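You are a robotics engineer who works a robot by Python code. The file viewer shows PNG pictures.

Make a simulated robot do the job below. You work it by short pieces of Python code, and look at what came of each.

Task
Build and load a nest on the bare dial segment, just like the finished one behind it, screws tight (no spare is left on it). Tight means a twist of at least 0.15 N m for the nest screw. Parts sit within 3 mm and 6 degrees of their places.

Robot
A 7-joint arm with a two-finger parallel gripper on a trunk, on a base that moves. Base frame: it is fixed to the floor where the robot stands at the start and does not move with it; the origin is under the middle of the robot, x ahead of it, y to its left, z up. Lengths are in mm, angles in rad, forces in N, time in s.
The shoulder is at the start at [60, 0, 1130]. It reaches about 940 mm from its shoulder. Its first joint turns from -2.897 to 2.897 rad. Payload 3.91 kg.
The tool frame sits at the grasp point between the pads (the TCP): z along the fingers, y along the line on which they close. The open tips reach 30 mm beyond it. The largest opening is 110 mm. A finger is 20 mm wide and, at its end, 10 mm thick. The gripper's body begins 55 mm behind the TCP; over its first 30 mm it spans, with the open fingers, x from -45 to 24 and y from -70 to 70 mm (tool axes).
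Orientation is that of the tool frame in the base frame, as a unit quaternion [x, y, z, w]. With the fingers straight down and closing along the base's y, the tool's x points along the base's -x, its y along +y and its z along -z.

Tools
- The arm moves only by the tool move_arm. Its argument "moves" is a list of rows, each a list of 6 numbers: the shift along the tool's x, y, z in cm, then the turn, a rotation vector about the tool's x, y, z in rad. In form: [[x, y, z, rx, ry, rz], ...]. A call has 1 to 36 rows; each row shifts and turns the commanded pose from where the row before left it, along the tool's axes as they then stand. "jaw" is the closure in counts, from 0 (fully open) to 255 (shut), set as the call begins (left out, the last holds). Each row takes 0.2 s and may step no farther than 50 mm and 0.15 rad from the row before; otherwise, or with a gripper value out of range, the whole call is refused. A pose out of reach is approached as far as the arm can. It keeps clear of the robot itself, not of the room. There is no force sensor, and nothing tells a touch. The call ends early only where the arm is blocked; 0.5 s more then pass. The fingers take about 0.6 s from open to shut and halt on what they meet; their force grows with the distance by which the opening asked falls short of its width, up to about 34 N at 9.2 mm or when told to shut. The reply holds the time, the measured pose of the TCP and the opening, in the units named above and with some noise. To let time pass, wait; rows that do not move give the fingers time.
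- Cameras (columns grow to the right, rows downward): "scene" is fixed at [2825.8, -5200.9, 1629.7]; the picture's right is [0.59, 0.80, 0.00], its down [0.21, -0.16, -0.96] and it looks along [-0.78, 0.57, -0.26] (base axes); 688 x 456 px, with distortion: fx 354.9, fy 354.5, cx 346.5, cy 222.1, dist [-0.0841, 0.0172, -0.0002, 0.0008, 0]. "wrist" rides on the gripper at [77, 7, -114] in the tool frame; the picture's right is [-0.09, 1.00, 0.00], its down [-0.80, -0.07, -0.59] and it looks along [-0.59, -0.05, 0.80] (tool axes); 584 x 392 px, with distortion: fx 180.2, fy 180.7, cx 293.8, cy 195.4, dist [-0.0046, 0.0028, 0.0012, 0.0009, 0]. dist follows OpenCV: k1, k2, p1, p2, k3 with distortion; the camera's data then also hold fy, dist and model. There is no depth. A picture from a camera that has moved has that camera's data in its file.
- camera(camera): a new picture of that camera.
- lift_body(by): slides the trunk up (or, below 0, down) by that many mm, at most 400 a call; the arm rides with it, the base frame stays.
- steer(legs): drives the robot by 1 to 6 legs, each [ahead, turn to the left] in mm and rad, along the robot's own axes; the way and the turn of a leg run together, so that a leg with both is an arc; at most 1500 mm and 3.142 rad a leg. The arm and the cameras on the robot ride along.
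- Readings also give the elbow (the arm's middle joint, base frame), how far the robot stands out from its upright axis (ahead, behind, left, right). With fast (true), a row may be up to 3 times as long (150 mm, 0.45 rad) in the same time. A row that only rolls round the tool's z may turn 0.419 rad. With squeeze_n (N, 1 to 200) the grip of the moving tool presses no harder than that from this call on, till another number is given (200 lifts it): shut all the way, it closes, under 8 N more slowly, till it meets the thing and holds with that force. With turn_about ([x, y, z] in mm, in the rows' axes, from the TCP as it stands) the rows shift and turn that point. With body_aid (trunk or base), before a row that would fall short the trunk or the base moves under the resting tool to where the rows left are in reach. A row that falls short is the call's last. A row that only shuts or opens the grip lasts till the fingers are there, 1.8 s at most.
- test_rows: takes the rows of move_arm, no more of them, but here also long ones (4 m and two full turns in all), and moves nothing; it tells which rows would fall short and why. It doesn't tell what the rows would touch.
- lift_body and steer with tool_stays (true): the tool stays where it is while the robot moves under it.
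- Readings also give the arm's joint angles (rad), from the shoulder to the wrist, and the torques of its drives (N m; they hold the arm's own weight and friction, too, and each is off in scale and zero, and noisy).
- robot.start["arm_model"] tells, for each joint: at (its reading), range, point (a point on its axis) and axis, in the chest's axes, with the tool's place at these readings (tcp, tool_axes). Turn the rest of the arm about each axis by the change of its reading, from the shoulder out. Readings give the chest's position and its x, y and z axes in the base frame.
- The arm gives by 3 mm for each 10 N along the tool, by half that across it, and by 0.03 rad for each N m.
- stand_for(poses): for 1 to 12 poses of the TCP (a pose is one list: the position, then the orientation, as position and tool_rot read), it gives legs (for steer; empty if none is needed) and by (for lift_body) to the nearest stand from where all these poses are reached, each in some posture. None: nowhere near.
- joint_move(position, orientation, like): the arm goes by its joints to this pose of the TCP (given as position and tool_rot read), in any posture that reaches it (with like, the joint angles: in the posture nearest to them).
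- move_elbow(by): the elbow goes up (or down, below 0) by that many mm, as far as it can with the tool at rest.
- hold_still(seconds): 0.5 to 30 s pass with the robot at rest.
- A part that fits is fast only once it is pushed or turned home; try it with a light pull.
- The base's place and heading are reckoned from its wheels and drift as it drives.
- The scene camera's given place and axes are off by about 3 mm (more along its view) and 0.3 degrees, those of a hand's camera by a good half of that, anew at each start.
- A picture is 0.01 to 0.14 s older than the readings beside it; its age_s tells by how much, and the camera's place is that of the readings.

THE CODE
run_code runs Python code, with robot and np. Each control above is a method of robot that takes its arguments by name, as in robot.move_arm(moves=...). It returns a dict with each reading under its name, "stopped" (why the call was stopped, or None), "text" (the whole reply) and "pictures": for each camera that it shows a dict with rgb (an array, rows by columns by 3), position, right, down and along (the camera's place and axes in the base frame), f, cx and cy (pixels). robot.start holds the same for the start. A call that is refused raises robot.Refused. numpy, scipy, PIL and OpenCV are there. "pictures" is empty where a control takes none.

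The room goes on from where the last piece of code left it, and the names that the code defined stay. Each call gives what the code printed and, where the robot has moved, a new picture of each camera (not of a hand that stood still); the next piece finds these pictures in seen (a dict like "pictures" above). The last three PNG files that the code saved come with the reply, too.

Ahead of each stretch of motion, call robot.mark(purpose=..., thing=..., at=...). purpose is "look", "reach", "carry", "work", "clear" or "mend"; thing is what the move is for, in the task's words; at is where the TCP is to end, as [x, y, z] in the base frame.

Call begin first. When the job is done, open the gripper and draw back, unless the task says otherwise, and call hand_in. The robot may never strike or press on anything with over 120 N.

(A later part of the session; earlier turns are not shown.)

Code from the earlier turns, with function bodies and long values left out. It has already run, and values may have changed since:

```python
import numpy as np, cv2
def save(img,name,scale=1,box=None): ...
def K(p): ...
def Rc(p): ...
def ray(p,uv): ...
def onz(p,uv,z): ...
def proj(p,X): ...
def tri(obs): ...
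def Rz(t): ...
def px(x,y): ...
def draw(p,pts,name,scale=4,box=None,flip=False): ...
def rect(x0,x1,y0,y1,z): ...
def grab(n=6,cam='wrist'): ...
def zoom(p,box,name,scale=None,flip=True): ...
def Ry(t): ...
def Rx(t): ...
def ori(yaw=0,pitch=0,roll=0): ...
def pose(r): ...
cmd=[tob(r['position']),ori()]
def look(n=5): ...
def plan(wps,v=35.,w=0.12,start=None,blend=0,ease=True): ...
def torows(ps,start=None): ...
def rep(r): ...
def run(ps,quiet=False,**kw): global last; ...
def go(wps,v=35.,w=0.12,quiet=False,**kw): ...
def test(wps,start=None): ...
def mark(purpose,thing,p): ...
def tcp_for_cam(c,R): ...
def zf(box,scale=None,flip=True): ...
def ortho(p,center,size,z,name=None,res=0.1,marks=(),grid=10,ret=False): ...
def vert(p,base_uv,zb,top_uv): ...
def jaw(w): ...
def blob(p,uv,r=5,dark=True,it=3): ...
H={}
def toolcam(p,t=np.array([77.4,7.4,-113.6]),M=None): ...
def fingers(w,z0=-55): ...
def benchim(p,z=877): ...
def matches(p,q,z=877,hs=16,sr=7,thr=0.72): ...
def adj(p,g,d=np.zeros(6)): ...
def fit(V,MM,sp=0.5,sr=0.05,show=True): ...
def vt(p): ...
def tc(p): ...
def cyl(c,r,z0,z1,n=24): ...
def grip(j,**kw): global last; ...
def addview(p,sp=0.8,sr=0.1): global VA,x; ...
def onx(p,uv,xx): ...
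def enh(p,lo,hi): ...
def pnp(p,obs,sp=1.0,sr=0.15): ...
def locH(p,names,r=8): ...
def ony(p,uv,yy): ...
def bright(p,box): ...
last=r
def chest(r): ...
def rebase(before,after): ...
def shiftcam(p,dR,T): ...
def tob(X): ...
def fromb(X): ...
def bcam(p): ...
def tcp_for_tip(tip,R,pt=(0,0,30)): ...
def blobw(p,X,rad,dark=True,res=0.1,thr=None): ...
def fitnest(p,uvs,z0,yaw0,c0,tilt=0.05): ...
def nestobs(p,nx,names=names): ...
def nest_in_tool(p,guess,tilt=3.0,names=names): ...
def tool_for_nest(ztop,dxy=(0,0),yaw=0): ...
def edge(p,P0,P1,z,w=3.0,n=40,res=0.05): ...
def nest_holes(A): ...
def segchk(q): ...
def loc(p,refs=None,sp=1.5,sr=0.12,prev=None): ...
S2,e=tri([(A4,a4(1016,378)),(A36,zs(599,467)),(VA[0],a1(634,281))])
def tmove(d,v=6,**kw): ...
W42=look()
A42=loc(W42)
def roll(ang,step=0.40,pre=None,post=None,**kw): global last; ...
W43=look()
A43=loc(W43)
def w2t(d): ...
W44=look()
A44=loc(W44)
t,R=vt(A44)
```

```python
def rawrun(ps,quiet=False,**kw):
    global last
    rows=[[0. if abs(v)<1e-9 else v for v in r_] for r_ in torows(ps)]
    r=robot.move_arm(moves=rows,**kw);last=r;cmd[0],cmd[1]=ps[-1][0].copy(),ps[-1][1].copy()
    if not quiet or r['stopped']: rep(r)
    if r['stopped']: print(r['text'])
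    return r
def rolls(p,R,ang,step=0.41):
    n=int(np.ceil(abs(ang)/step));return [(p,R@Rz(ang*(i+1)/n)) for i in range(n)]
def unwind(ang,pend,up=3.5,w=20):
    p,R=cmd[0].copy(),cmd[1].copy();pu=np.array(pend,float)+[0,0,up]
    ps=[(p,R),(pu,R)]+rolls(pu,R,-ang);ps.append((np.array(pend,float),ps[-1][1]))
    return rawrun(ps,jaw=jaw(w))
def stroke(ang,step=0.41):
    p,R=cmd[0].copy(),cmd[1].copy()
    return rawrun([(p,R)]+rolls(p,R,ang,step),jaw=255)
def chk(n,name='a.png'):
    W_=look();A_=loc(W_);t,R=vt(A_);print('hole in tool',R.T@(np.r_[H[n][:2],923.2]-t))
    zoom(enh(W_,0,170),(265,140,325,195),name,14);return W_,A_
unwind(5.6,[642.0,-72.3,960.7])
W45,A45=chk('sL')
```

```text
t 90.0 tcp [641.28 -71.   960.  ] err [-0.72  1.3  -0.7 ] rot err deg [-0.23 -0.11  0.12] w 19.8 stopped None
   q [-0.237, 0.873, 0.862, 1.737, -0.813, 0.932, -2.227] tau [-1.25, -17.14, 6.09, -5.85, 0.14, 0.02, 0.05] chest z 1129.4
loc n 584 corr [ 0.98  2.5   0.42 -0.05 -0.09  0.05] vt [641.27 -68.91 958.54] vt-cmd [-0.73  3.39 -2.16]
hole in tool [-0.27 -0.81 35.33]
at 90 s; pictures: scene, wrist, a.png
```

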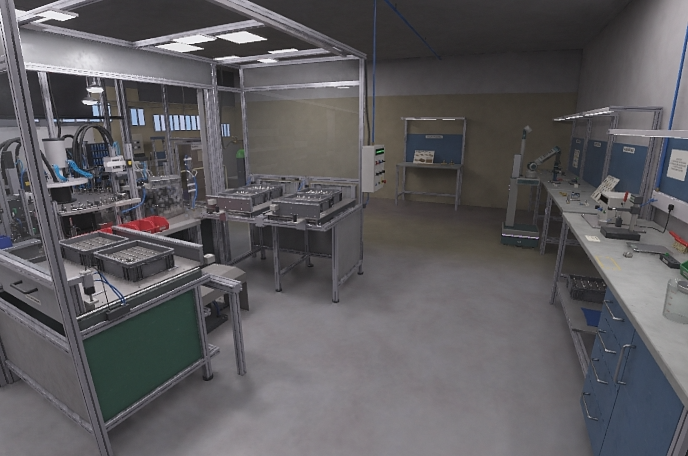

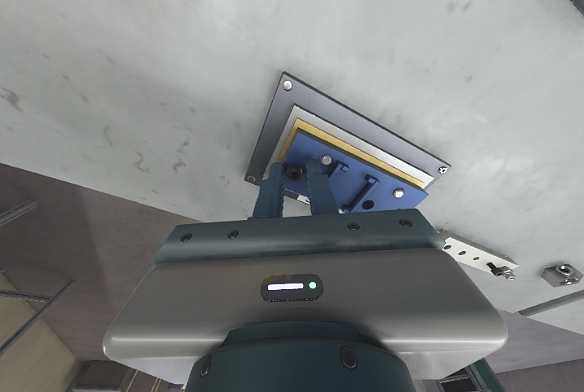

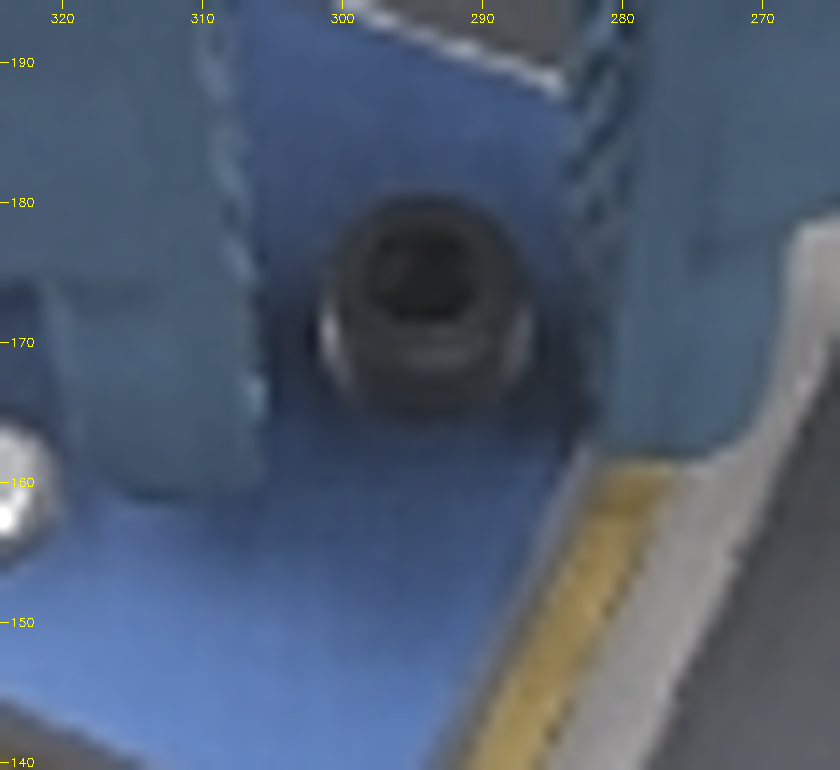

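```python
stroke(5.6)
W46,A46=chk('sL')
unwind(5.6,[641.7,-72.3,959.0])
W47,A47=chk('sL','b.png')
```

```text
t 93.7 tcp [640.94 -70.21 959.8 ] err [-1.06  2.09 -0.9 ] rot err deg [ 0.25 -0.03 -0.31] w 11.4 stopped None
   q [-1.168, 0.726, -0.464, 1.742, 0.442, 0.775, 2.423] tau [0.46, -17.05, -4.3, -6.11, -0.68, 0.07, -0.07] chest z 1129.2
loc n 352 corr [-0.67  2.03 -0.24 -0.11 -0.01  0.14] vt [640.37 -68.35 957.4 ] vt-cmd [-1.63  3.95 -3.3 ]
hole in tool [-0.14  0.29 34.2 ]
t 97.4 tcp [640.22 -70.23 958.5 ] err [-1.48  2.07 -0.5 ] rot err deg [-0.23  0.    0.12] w 19.6 stopped None
   q [-0.241, 0.88, 0.862, 1.735, -0.82, 0.932, -2.222] tau [-1.2, -16.95, 6.31, -6.29, 0.15, -0.09, -0.03] chest z 1129.1
loc n 583 corr [ 0.38  2.7   1.3  -0.01 -0.08  0.12] vt [640.7  -68.06 955.83] vt-cmd [-1.    4.24 -3.17]
hole in tool [-0.24  0.17 32.63]
at 97 s; pictures: scene, wrist, a.png, b.png
```

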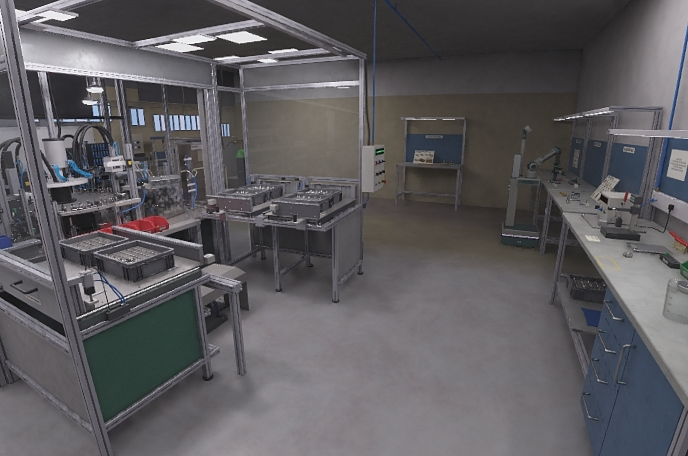

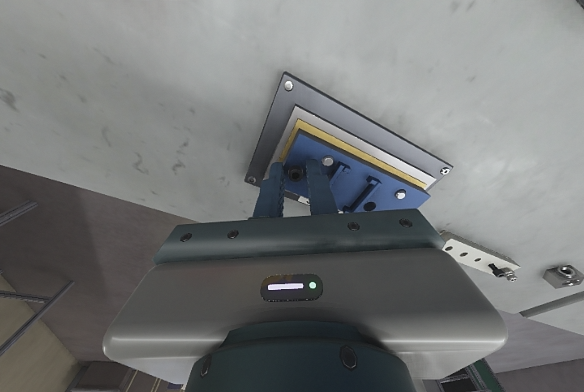

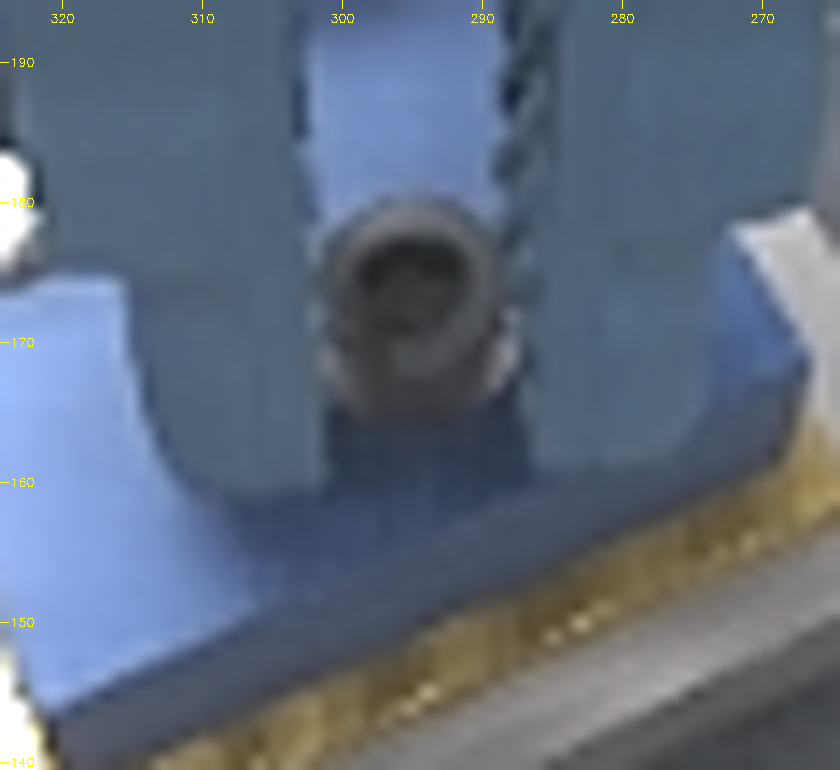

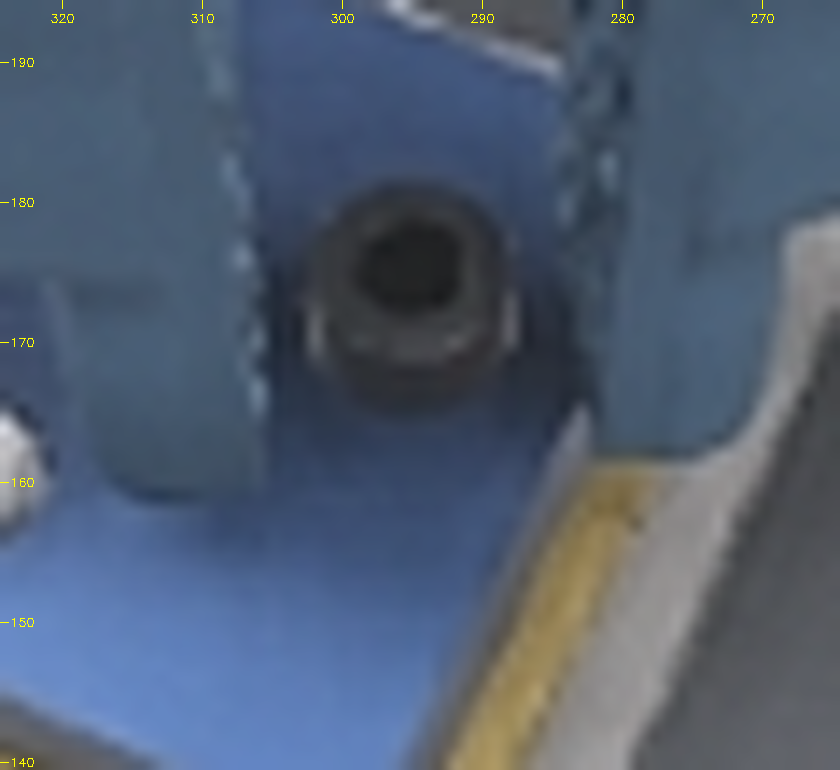

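```python
stroke(5.6)
W48,A48=chk('sL')
```

```text
t 101.1 tcp [640.83 -70.96 957.  ] err [-0.87  1.34 -2.  ] rot err deg [ 0.15 -0.07 -0.06] w 11.7 stopped None
   q [-1.18, 0.735, -0.478, 1.744, 0.457, 0.775, 2.407] tau [-0.3, -18.09, -3.09, -6.49, -0.03, 0.31, -0.04] chest z 1129.2
loc n 357 corr [-0.17  2.81  0.45 -0.05 -0.01 -0.01] vt [640.38 -68.57 954.75] vt-cmd [-1.32  3.73 -4.25]
hole in tool [ 0.13  0.2  31.55]
at 101 s; pictures: scene, wrist, a.png
```

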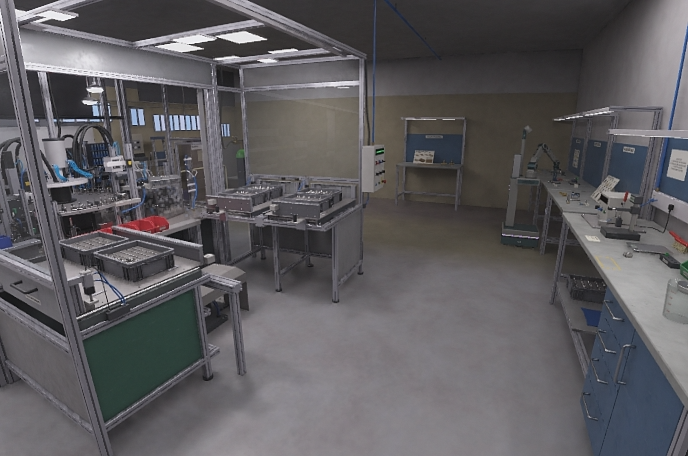

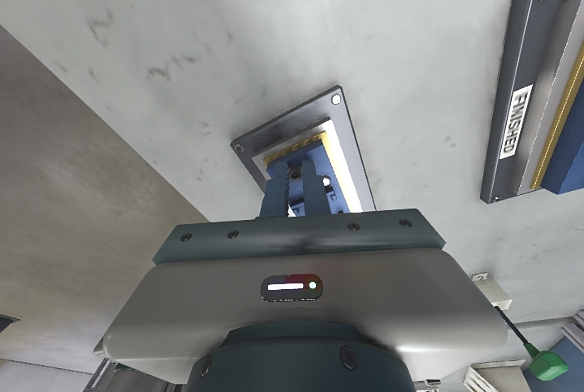

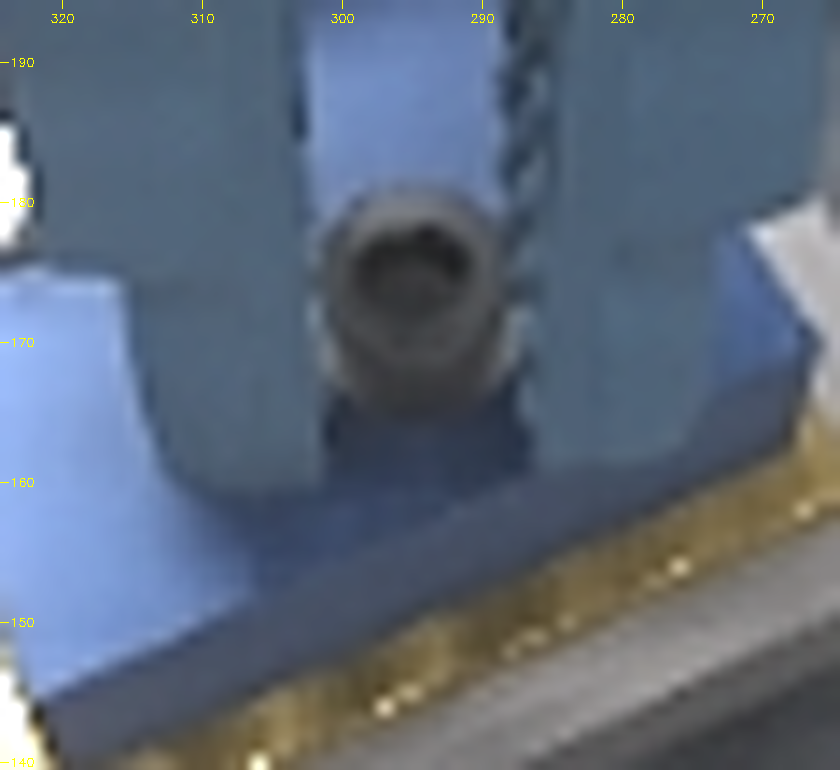

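```python
unwind(5.6,[641.7,-72.3,958.8])
stroke(1.6)
tot=1.6
while abs(last['joint torques'][6])<0.14 and tot<5.5:
    rawrun(rolls(cmd[0].copy(),cmd[1].copy(),0.8));tot+=0.8
print(tot)
W49,A49=chk('sL')
```

```text
t 105.2 tcp [640.7  -70.41 958.5 ] err [-1.    1.89 -0.3 ] rot err deg [0.   0.   0.28] w 19.7 stopped None
   q [-0.232, 0.883, 0.869, 1.745, -0.833, 0.927, -2.213] tau [-0.63, -17.23, 6.38, -6.02, 0.17, -0.04, 0.03] chest z 1130.9
t 106.9 tcp [640.96 -69.98 958.2 ] err [-0.74  2.32 -0.6 ] rot err deg [-0.24  0.09 -0.29] w 12.1 stopped None
   q [-0.461, 0.749, 0.515, 1.738, -0.489, 0.791, -0.85] tau [-0.13, -18.05, 3.57, -9.8, -0.43, -0.52, -0.11] chest z 1130.8
t 107.6 tcp [641.13 -70.09 958.  ] err [-0.57  2.21 -0.8 ] rot err deg [ 0.07  0.15 -0.31] w 12.1 stopped None
   q [-0.593, 0.709, 0.323, 1.738, -0.304, 0.747, -0.195] tau [-0.71, -19.14, 1.72, -11.33, -0.38, -0.77, 0.0] chest z 1130.8
t 108.4 tcp [641.   -71.65 957.1 ] err [-0.7   0.65 -1.7 ] rot err deg [ 0.12  0.11 -0.23] w 12.1 stopped None
   q [-0.738, 0.686, 0.124, 1.744, -0.115, 0.719, 0.457] tau [-0.86, -18.9, 1.26, -11.15, -0.02, -0.71, -0.01] chest z 1130.8
t 109.2 tcp [641.17 -71.75 957.  ] err [-0.53  0.55 -1.8 ] rot err deg [-0.21  0.35 -0.35] w 12.1 stopped None
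   q [-0.887, 0.686, -0.079, 1.738, 0.075, 0.726, 1.105] tau [-0.2, -19.37, -1.23, -11.59, -0.26, -0.71, -0.02] chest z 1130.8
t 110.0 tcp [641.01 -72.01 956.9 ] err [-0.69  0.29 -1.9 ] rot err deg [-0.14  0.33 -0.17] w 12.1 stopped None
   q [-1.03, 0.7, -0.274, 1.742, 0.267, 0.74, 1.751] tau [-0.34, -19.4, -1.61, -10.93, -0.09, -0.58, -0.02] chest z 1130.8
t 111.0 tcp [640.74 -72.07 956.8 ] err [-0.96  0.23 -2.  ] rot err deg [ 0.22  0.07 -0.23] w 12.1 stopped None
   q [-1.169, 0.735, -0.468, 1.745, 0.456, 0.771, 2.409] tau [-1.18, -19.86, -3.25, -11.48, 0.5, -0.9, 0.05] chest z 1130.9
5.6
loc n 355 corr [-0.9   1.99 -1.02 -0.13  0.12  0.  ] vt [640.12 -69.57 954.31] vt-cmd [-1.58  2.73 -4.49]
hole in tool [ 1.17  0.21 31.11]
at 111 s; pictures: scene, wrist, a.png
```

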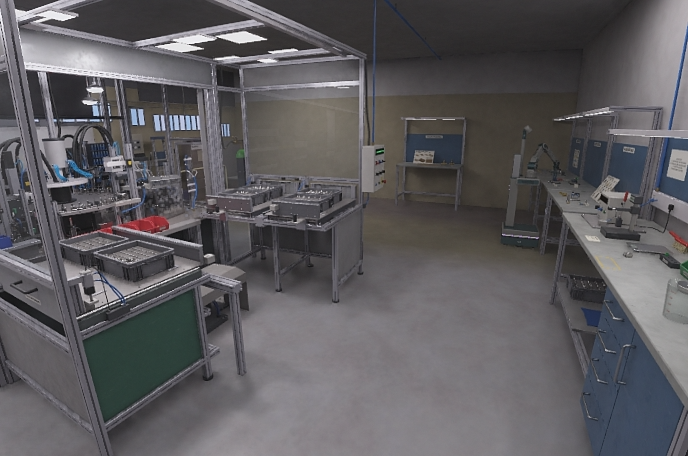

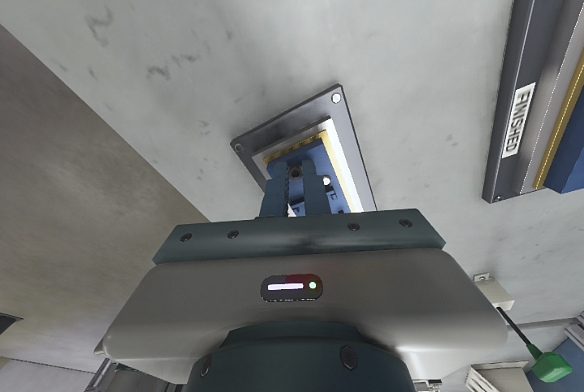

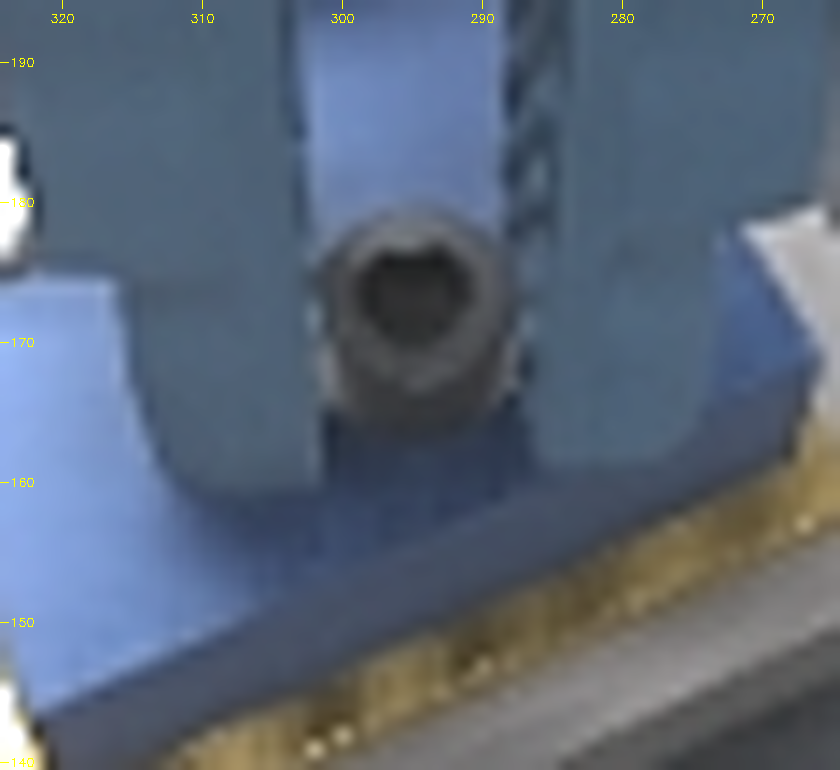

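```python
def axis_z(A_,uv,P):
    d=ray(A_,uv)[0];o=A_['position'];t_=np.dot(P[:2]-o[:2],d[:2])/np.dot(d[:2],d[:2]);return o+t_*d
f14=zf((265,140,325,195),14);f16=zf((270,140,320,190),16)
for nm,A_,uv in [('43',A43,f16(393,243)),('44',A44,f16(393,243)),('45',A45,f14(426,282)),('46',A46,f14(413,284)),('47',A47,f14(412,268)),('48',A48,f14(412,271)),('49',A49,f14(413,297))]:
    print(nm,axis_z(A_,uv,H['sL']),vt(A_)[0])
ortho(A49,(640.7,-68.5),30,931,'a.png',res=0.04,marks=[(640.68,-68.55,6.5)],grid=5)
ortho(A47,(640.7,-68.5),30,932,'b.png',res=0.04,marks=[(640.68,-68.55,6.5)],grid=5)
ortho(A43,(640.7,-110),(80,160),923.2,'c.png',res=0.13,marks=[(H[n][0],H[n][1],4.7) for n in H])
```

```text
43 [640.25 -68.38 934.38] [640.26 -69.01 958.59]
44 [640.61 -68.52 935.47] [640.33 -68.7  957.89]
45 [640.72 -68.64 935.22] [641.27 -68.91 958.54]
46 [640.58 -68.5  934.3 ] [640.37 -68.35 957.4 ]
47 [640.67 -68.54 934.5 ] [640.7  -68.06 955.83]
48 [640.73 -68.57 933.69] [640.38 -68.57 954.75]
49 [640.78 -68.59 931.81] [640.12 -69.57 954.31]
at 111 s; pictures: a.png, b.png, c.png
```

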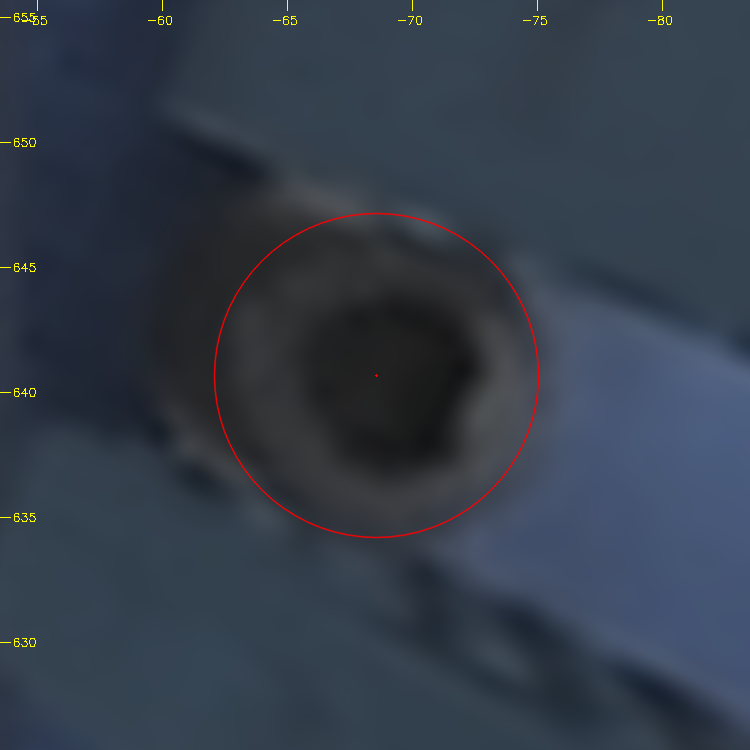

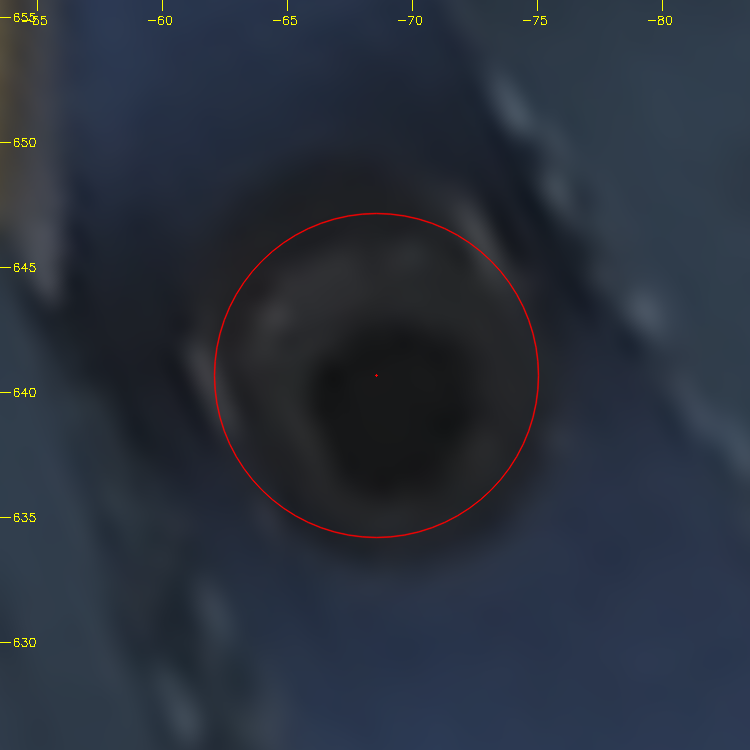

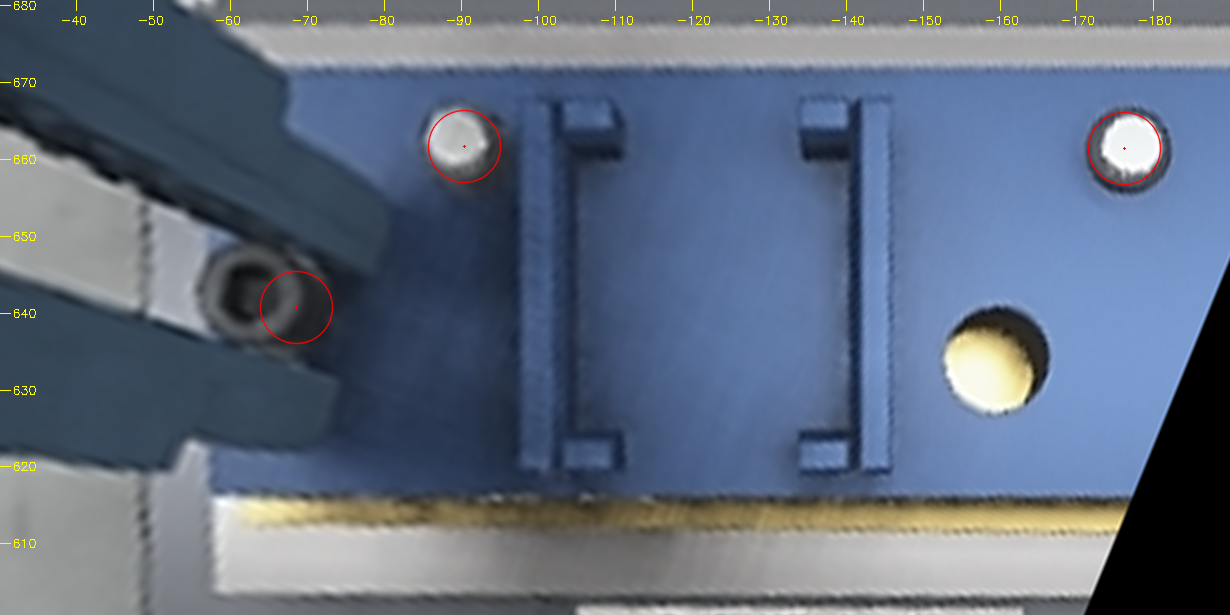

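```python
unwind(5.6,[641.7,-72.3,958.8])
W50=look()
stroke(2.0)
tot=2.0
while abs(last['joint torques'][6])<0.14 and tot<5.5:
    rawrun(rolls(cmd[0].copy(),cmd[1].copy(),1.2));tot+=1.2
print(tot)
W51,A51=chk('sL')
zoom(enh(W50,0,170),(265,140,325,195),'b.png',14)
```

```text
t 114.9 tcp [640.15 -70.54 958.5 ] err [-1.55  1.76 -0.3 ] rot err deg [-0.12 -0.23 -0.04] w 19.8 stopped None
   q [-0.243, 0.873, 0.855, 1.742, -0.817, 0.922, -2.218] tau [-1.56, -16.79, 6.22, -6.18, 0.18, -0.11, 0.06] chest z 1130.9
t 116.7 tcp [639.77 -71.36 957.9 ] err [-1.93  0.94 -0.9 ] rot err deg [-0.16  0.04  0.14] w 11.5 stopped None
   q [-0.536, 0.719, 0.405, 1.742, -0.384, 0.763, -0.538] tau [0.26, -18.25, 3.4, -9.81, -0.11, -0.38, 0.0] chest z 1130.7
t 117.9 tcp [640.85 -70.74 958.2 ] err [-0.85  1.56 -0.6 ] rot err deg [0.23 0.1  0.03] w 12.0 stopped None
   q [-0.745, 0.682, 0.113, 1.744, -0.099, 0.721, 0.438] tau [0.46, -17.93, 0.34, -9.3, -0.05, 0.12, 0.09] chest z 1130.8
t 119.0 tcp [641.26 -71.22 957.9 ] err [-0.44  1.08 -0.9 ] rot err deg [-0.14 -0.18  0.19] w 10.7 stopped None
   q [-0.974, 0.688, -0.194, 1.742, 0.18, 0.73, 1.419] tau [-2.15, -16.99, 0.39, -8.7, 0.95, -0.25, 0.12] chest z 1130.9
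t 120.0 tcp [638.77 -69.35 959.5 ] err [-2.93  2.95  0.7 ] rot err deg [-0.07 -0.15  0.26] w 10.7 stopped None
   q [-1.185, 0.735, -0.485, 1.744, 0.461, 0.775, 2.4] tau [-1.96, -16.55, -2.09, -6.45, 0.34, 0.4, 0.12] chest z 1130.8
5.6000000000000005
loc n 351 corr [ 0.57  1.7  -0.94 -0.13 -0.03  0.05] vt [640.31 -68.66 956.66] vt-cmd [-1.39  3.64 -2.14]
hole in tool [ 0.21  0.14 33.46]
at 120 s; pictures: scene, wrist, a.png, b.png
```

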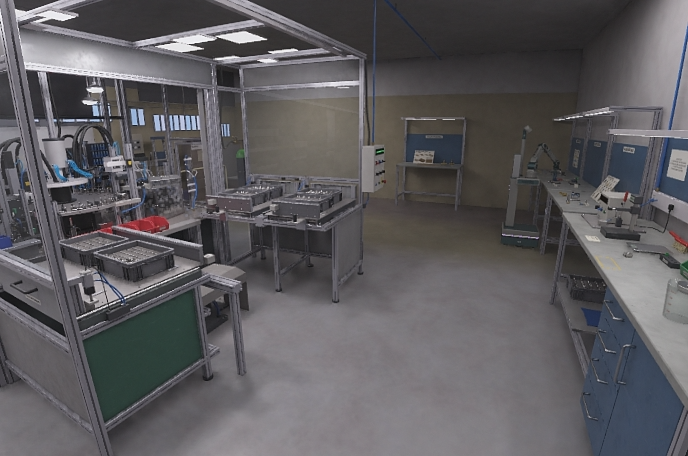

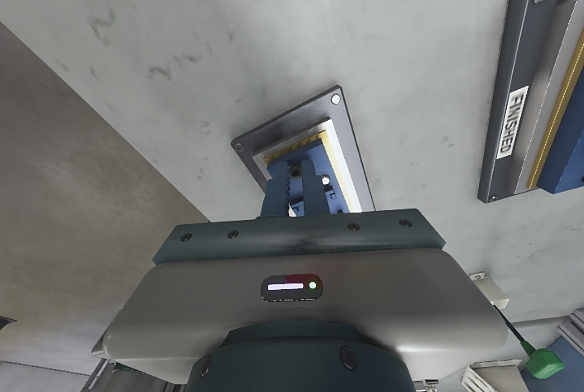

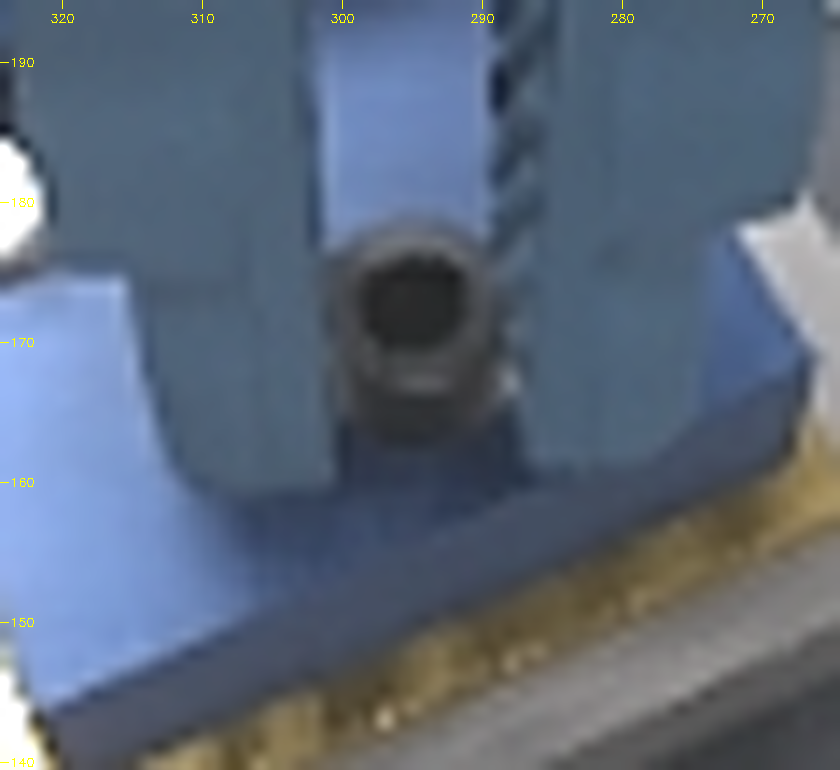

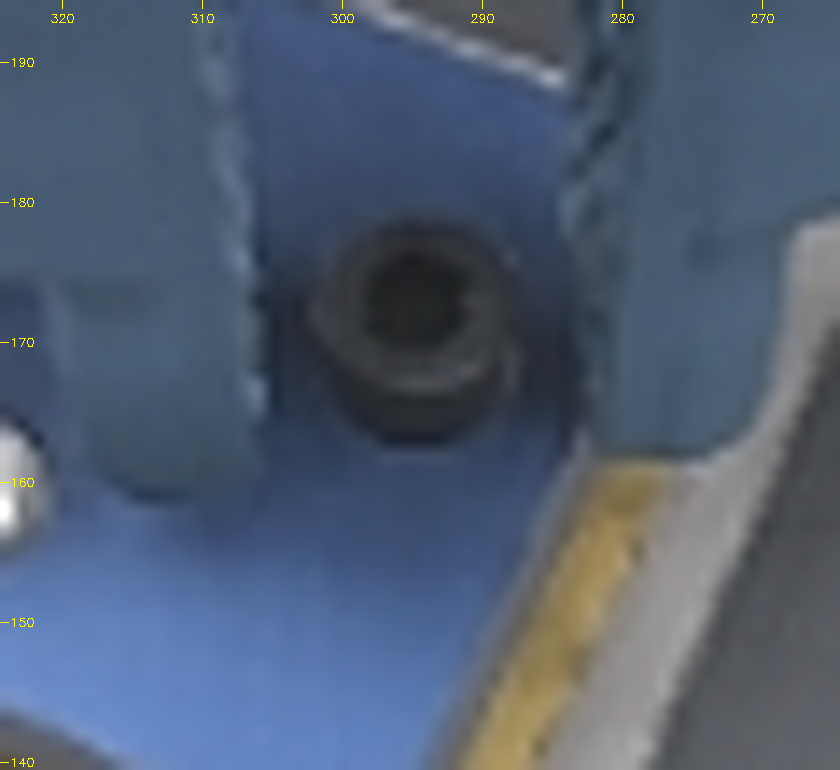

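```python
def yawpath(P,Y,pitch=0):
    """waypoints with yaw given in degrees; splits big turns so each stays under 90"""
    out=[];p0,y0=P[0],Y[0]
    for p,y in zip(P[1:],Y[1:]):
        n=int(abs(y-y0)//80)+1
        for i in range(1,n+1): out.append((np.array(p0)+(np.array(p)-p0)*i/n,ori(y0+(y-y0)*i/n,pitch)))
        p0,y0=np.array(p,float),y
    return out
def curyaw(): return np.degrees(np.arctan2(cmd[1][0,1]*-1,cmd[1][1,1]))
print(curyaw())
c=cmd[0].copy();R_=cmd[1].copy();y0=curyaw()
mark("clear","first nest screw",c+[0,0,20])
tgt=np.array([S2[0]-0.2,S2[1]-3.6,S2[2]-6.5+30+3.0])
st=(c+[0,0,22],R_)
rawrun([(c,R_),(c+[0,0,8],R_),st],jaw=jaw(26),quiet=True)
mark("reach","second nest screw",tgt)
go(yawpath([cmd[0],c+[-3,-35,36],tgt+[2,25,42],tgt+[0,0,22],tgt],[y0,y0+14,39,45,45]),v=30,w=0.145)
W52=look();A52=loc(W52)
t,R=vt(A52);print('screw in tool',R.T@(S2-t))
draw(tc(W52),cyl((0,0),6.5,23.5,31.5),'b.png',12,(255,130,335,200),flip=True)
```

```text
-110.85636527326106
t 125.9 tcp [ 600.3  -456.86  939.  ] err [-3.21  3.64 -1.03] rot err deg [ 0.14 -0.21  0.04] w 25.6 stopped None
   q [0.038, 0.387, 0.051, 2.461, -0.061, 0.291, -0.723] tau [-1.44, -11.6, 0.37, -4.03, -0.07, 0.01, -0.03] chest z 1130.9
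loc n 491 corr [ 1.43 -0.77 -0.39  0.06  0.13  0.01] vt [ 602.48 -454.9   936.58] vt-cmd [-1.03  5.6  -3.44]
screw in tool [ 0.6  -2.31 23.05]
at 126 s; pictures: scene, wrist, b.png
```

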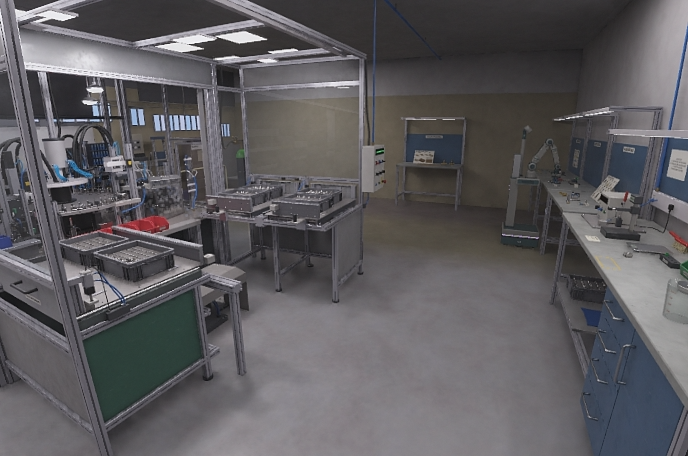

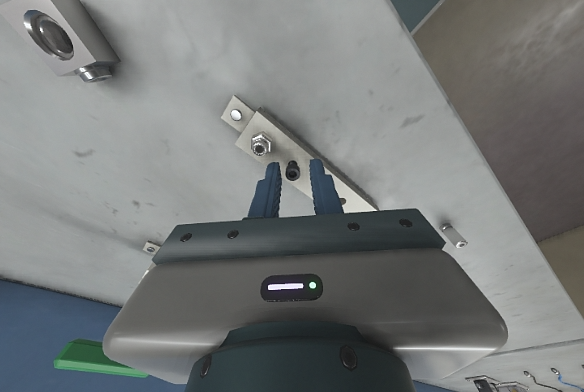

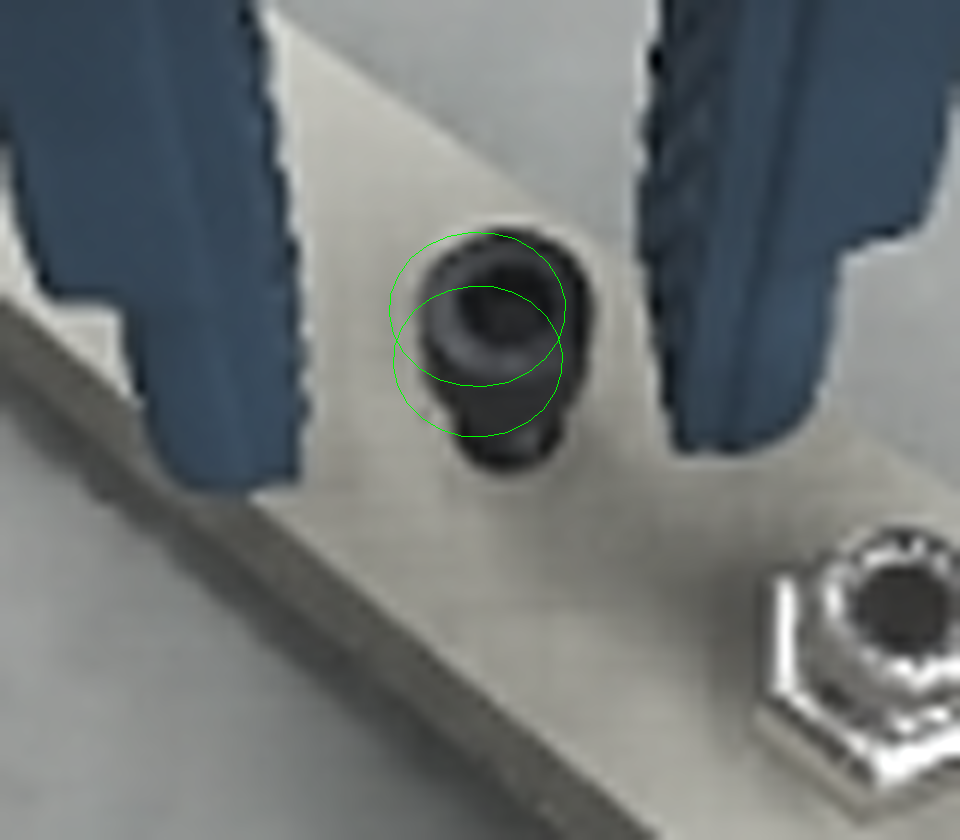

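```python
tmove([0.1,-2.0,0],quiet=True)
grip(255)
W53=look();A53=loc(W53);t,R=vt(A53);print('screw in tool',R.T@(S2-t))
c=cmd[0].copy();R_=cmd[1].copy()
tgt=np.array([H['sR'][0]+1.7,H['sR'][1]-3.3,986.5])
mark("carry","second nest screw",[tgt[0],tgt[1],961])
st=(c+[0,0,18],R_)
ps=[(c+[0,0,3],R_),(c+[0,0,9],R_),st]+plan(yawpath([st[0],c+[0,0,40],c+[3,35,66],tgt+[-3,-20,14],tgt],[45,50,68,194,199]),v=30,w=0.145,start=st);print(len(ps))
run(ps)
W54=look();A54=loc(W54)
t,R=vt(A54);print('hole in tool',R.T@(np.r_[H['sR'][:2],923.2]-t))
zoom(enh(W53,10,130),(270,135,320,190),'a.png',16)
draw(enh(tc(W54),10,130),cyl((0,0),4,31.3,55.3)+cyl((0,0),6.5,23.3,31.3),'b.png',16,(270,135,320,190),flip=True)
zoom(W52,(10,0,130,95),'c.png')
```

```text
t 127.0 tcp [ 601.93 -458.8   938.7 ] err [-2.93  3.19 -1.33] rot err deg [ 0.14 -0.21  0.04] w 11.9 stopped None
   q [0.042, 0.389, 0.051, 2.454, -0.063, 0.293, -0.726] tau [-1.07, -11.24, 0.86, -3.67, 0.1, 0.06, -0.05] chest z 1130.8
loc n 495 corr [ 1.41 -0.51  0.36 -0.03 -0.01 -0.  ] vt [ 604.52 -456.43  936.72] vt-cmd [-0.34  5.55 -3.3 ]
screw in tool [ 0.97  0.25 23.19]
23
t 132.1 tcp [ 640.78 -199.19  984.1 ] err [-1.35  0.28 -2.4 ] rot err deg [-0.14 -0.22  0.1 ] w 11.9 stopped None
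   q [-0.065, 0.579, 0.705, 2.046, -0.572, 0.716, -2.344] tau [-1.31, -13.62, 3.94, -6.43, 0.0, 0.04, 0.0] chest z 1130.9
loc n 462 corr [ 2.88  1.76 -0.16 -0.08  0.01  0.1 ] vt [ 641.35 -197.13  981.72] vt-cmd [-0.79  2.35 -4.78]
hole in tool [-0.63 -1.41 58.51]
at 132 s; pictures: scene, wrist, a.png, b.png, c.png
```

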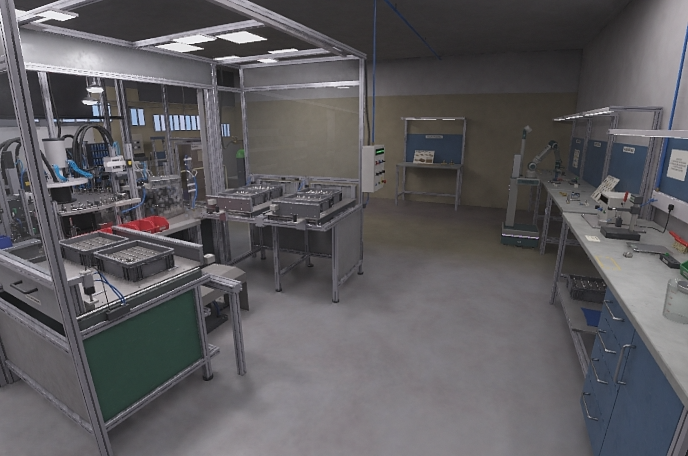

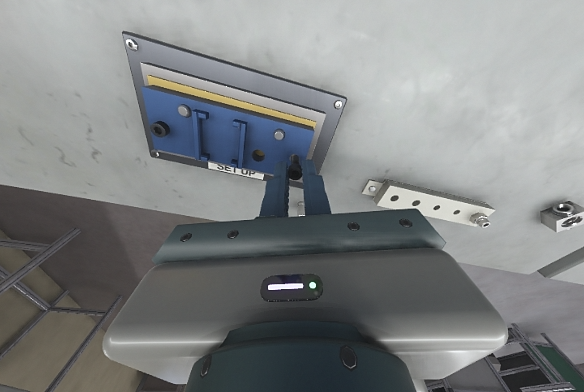

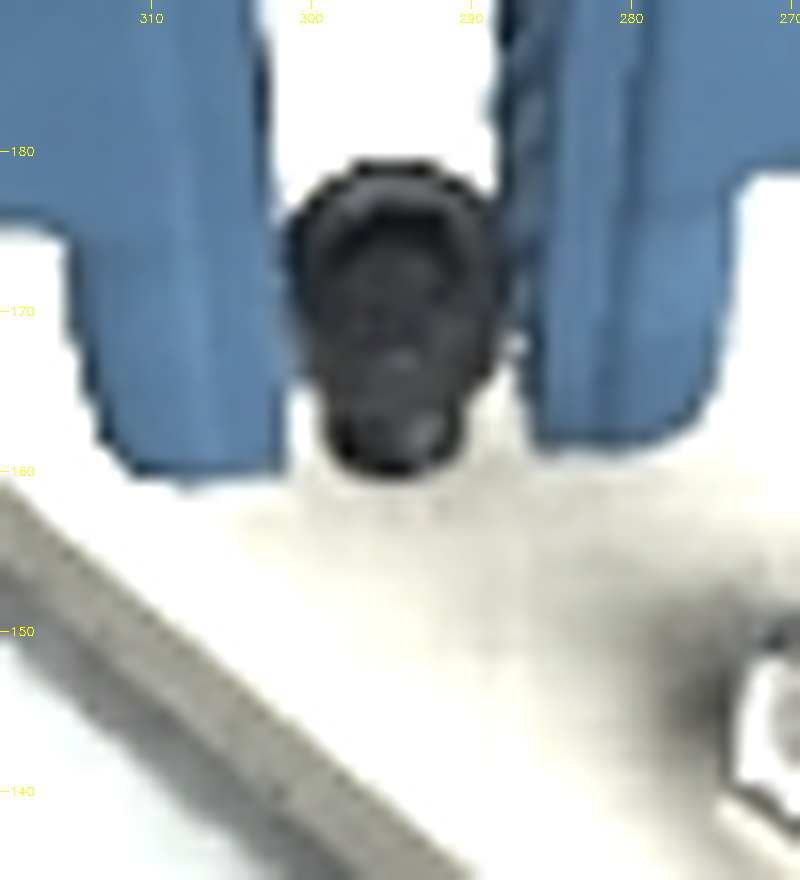

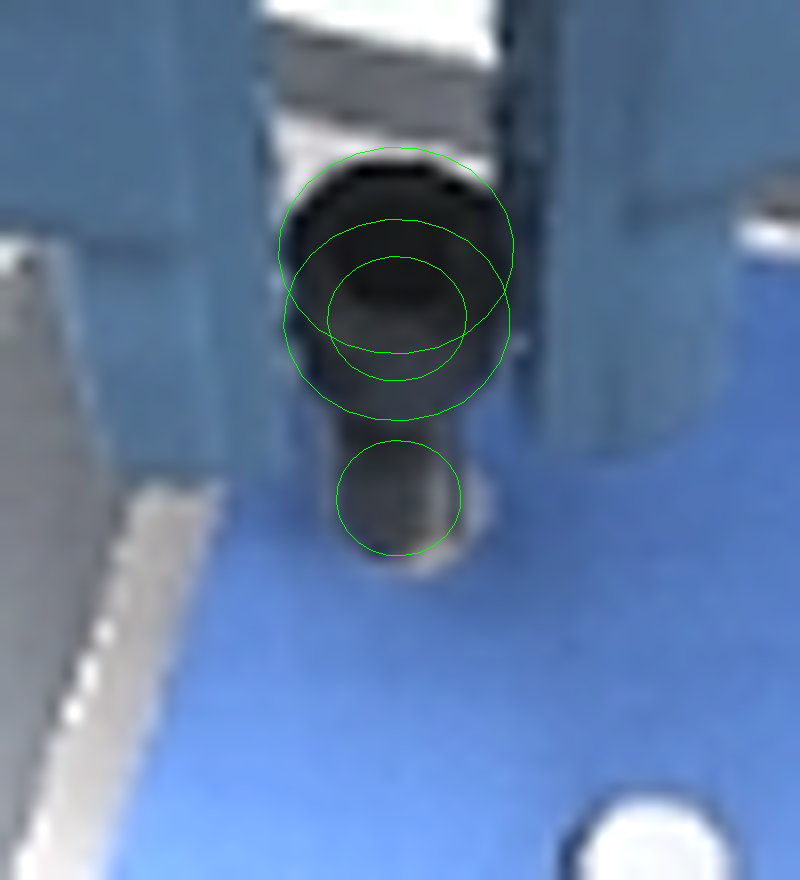

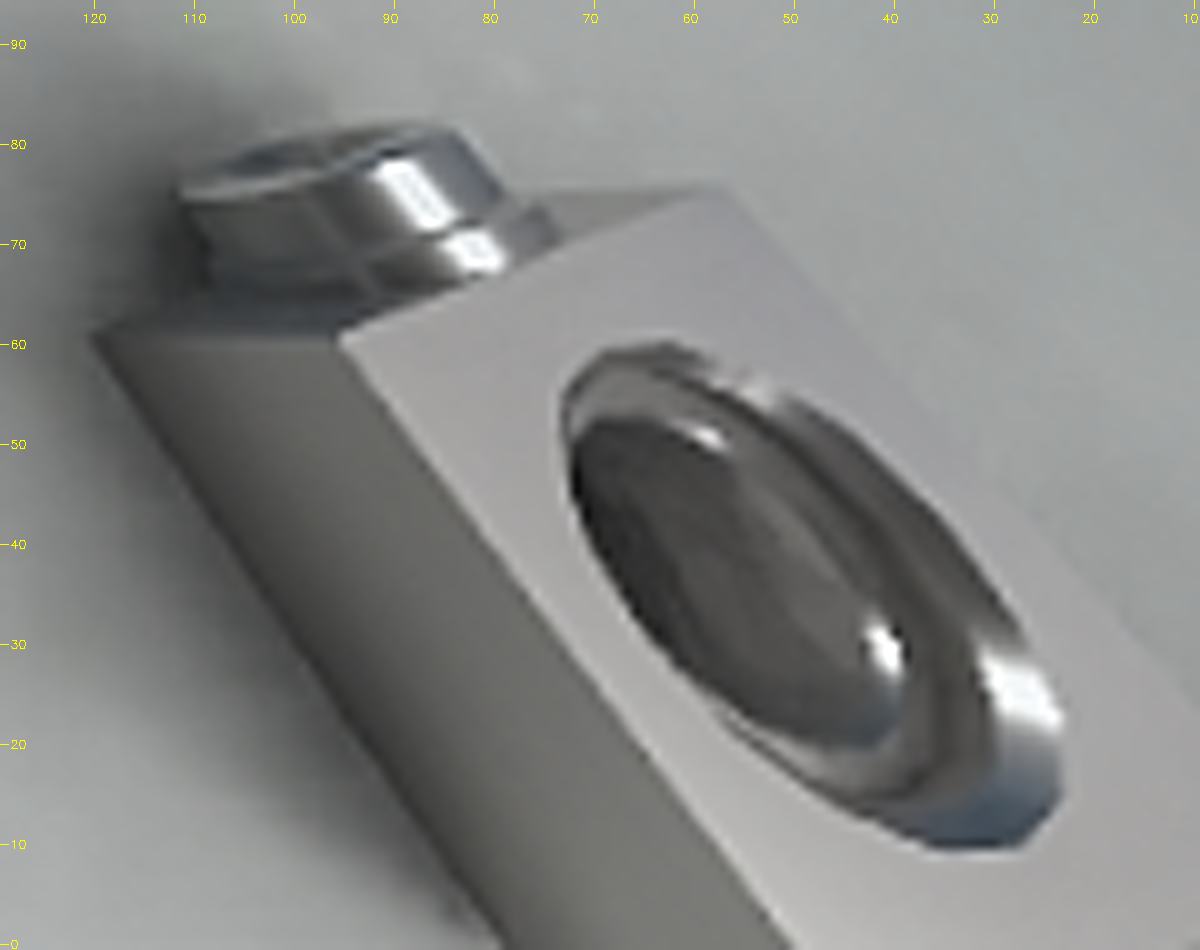

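```python
tmove([-1.2,-1.3,1.5])
W55=look();A55=loc(W55)
t,R=vt(A55);h=R.T@(np.r_[H['sR'][:2],923.2]-t);print('hole in tool',h)
e=h[:2]-[0.8,0.15]
if np.abs(e).max()<0.9:
    c=cmd[0].copy();R_=cmd[1].copy();d=np.r_[e*0.7,0]
    go([(c+R_@(d+[0,0,2]),None),(c+R_@(d+[0,0,10]),None)],v=4)
    W56,A56=chk('sR')
```

```text
t 132.6 tcp [ 639.4  -199.52  981.9 ] err [-1.17 -0.89 -3.1 ] rot err deg [-0.14 -0.22  0.1 ] w 11.9 stopped None
   q [-0.072, 0.581, 0.702, 2.051, -0.576, 0.71, -2.337] tau [-1.27, -13.65, 4.07, -5.74, -0.08, 0.01, 0.01] chest z 1130.8
loc n 432 corr [ 1.57  2.59  0.42 -0.09 -0.04  0.05] vt [ 639.3  -196.23  979.98] vt-cmd [-1.27  2.41 -5.02]
hole in tool [ 1.    0.12 56.78]
t 133.7 tcp [ 638.06 -198.47  974.8 ] err [-2.65  0.1  -0.2 ] rot err deg [-0.14 -0.22  0.1 ] w 11.9 stopped None
   q [-0.084, 0.597, 0.688, 2.053, -0.592, 0.695, -2.321] tau [-1.08, -14.25, 4.03, -5.94, -0.03, -0.04, 0.0] chest z 1130.8
loc n 398 corr [ 1.32  1.74  0.3  -0.04 -0.07 -0.  ] vt [ 639.4  -195.73  971.8 ] vt-cmd [-1.3   2.84 -3.2 ]
hole in tool [ 0.78  0.6  48.6 ]
at 134 s; pictures: scene, wrist, a.png
```

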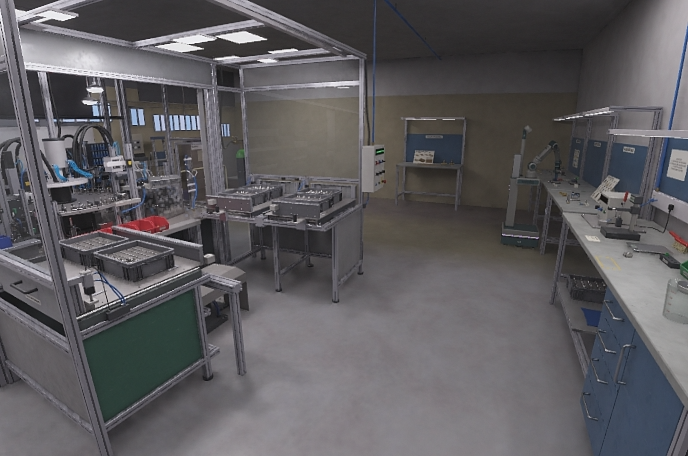

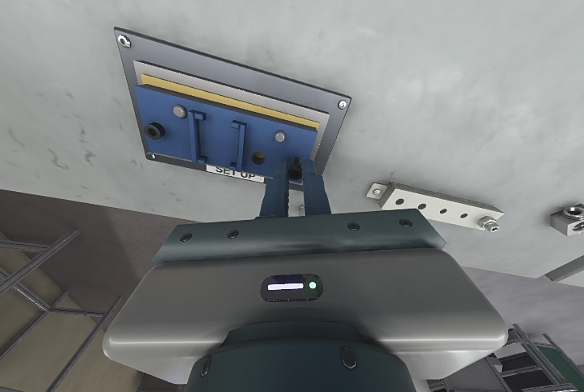

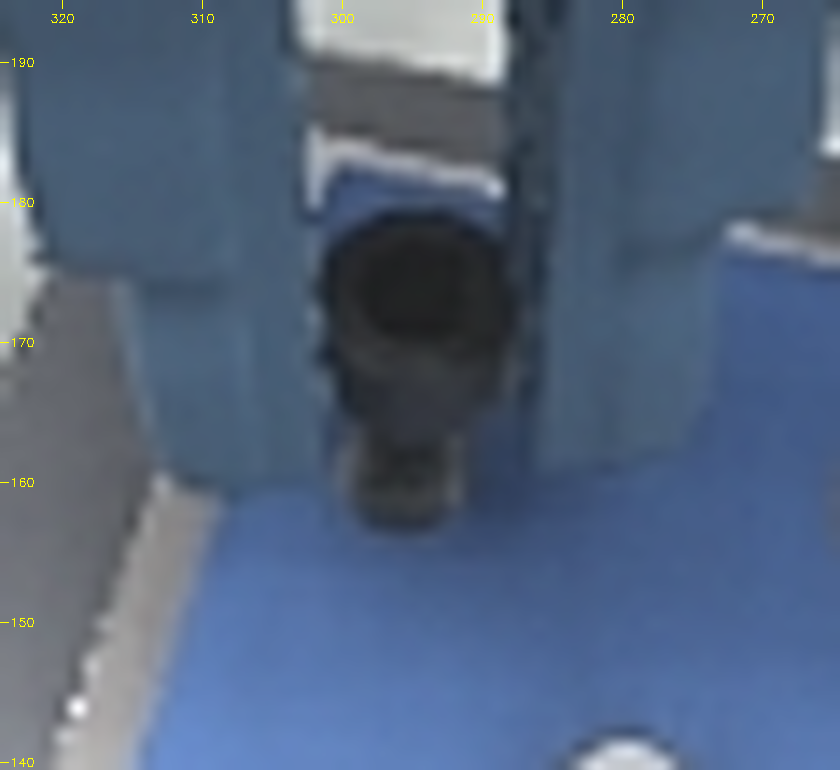

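```python
go([([641.0,-199.0,959.6],None)],v=4)
W57,A57=chk('sR')
mark("work","second nest screw",cmd[0]-[0,0,4])
roll(5.6,pre=w2t([0.4,-0.5,-0.3]))
W58,A58=chk('sR','b.png')
```

```text
t 134.9 tcp [ 638.52 -198.28  961.3 ] err [-2.48  0.72  1.7 ] rot err deg [-0.24 -0.09  0.1 ] w 11.9 stopped None
   q [-0.103, 0.623, 0.661, 2.056, -0.62, 0.668, -2.3] tau [-1.13, -12.97, 4.49, -5.21, 0.24, -0.3, -0.03] chest z 1130.9
loc n 353 corr [ 1.48  2.87 -0.01 -0.03 -0.11 -0.01] vt [ 639.7  -196.36  958.19] vt-cmd [-1.3   2.64 -1.41]
hole in tool [ 0.71 -0.08 34.99]
t 138.3 tcp [ 640.87 -198.08  958.6 ] err [-0.53  1.42 -0.7 ] rot err deg [0.31 0.19 0.38] w 11.9 stopped None
   q [-1.234, 0.661, -0.754, 2.054, 0.712, 0.707, 2.133] tau [-1.02, -13.33, -3.31, -6.88, 0.4, -0.55, -0.01] chest z 1131.0
code14:16: RuntimeWarning: overflow encountered in cast
  im=cv2.remap(p['rgb'],u.astype(np.float32),v.astype(np.float32),cv2.INTER_CUBIC)
loc n 298 corr [ 0.22  1.54 -0.14 -0.12  0.11  0.06] vt [ 640.08 -196.73  957.15] vt-cmd [-1.32  2.77 -2.15]
hole in tool [ 0.73  0.12 33.95]
at 138 s; pictures: scene, wrist, a.png, b.png
```

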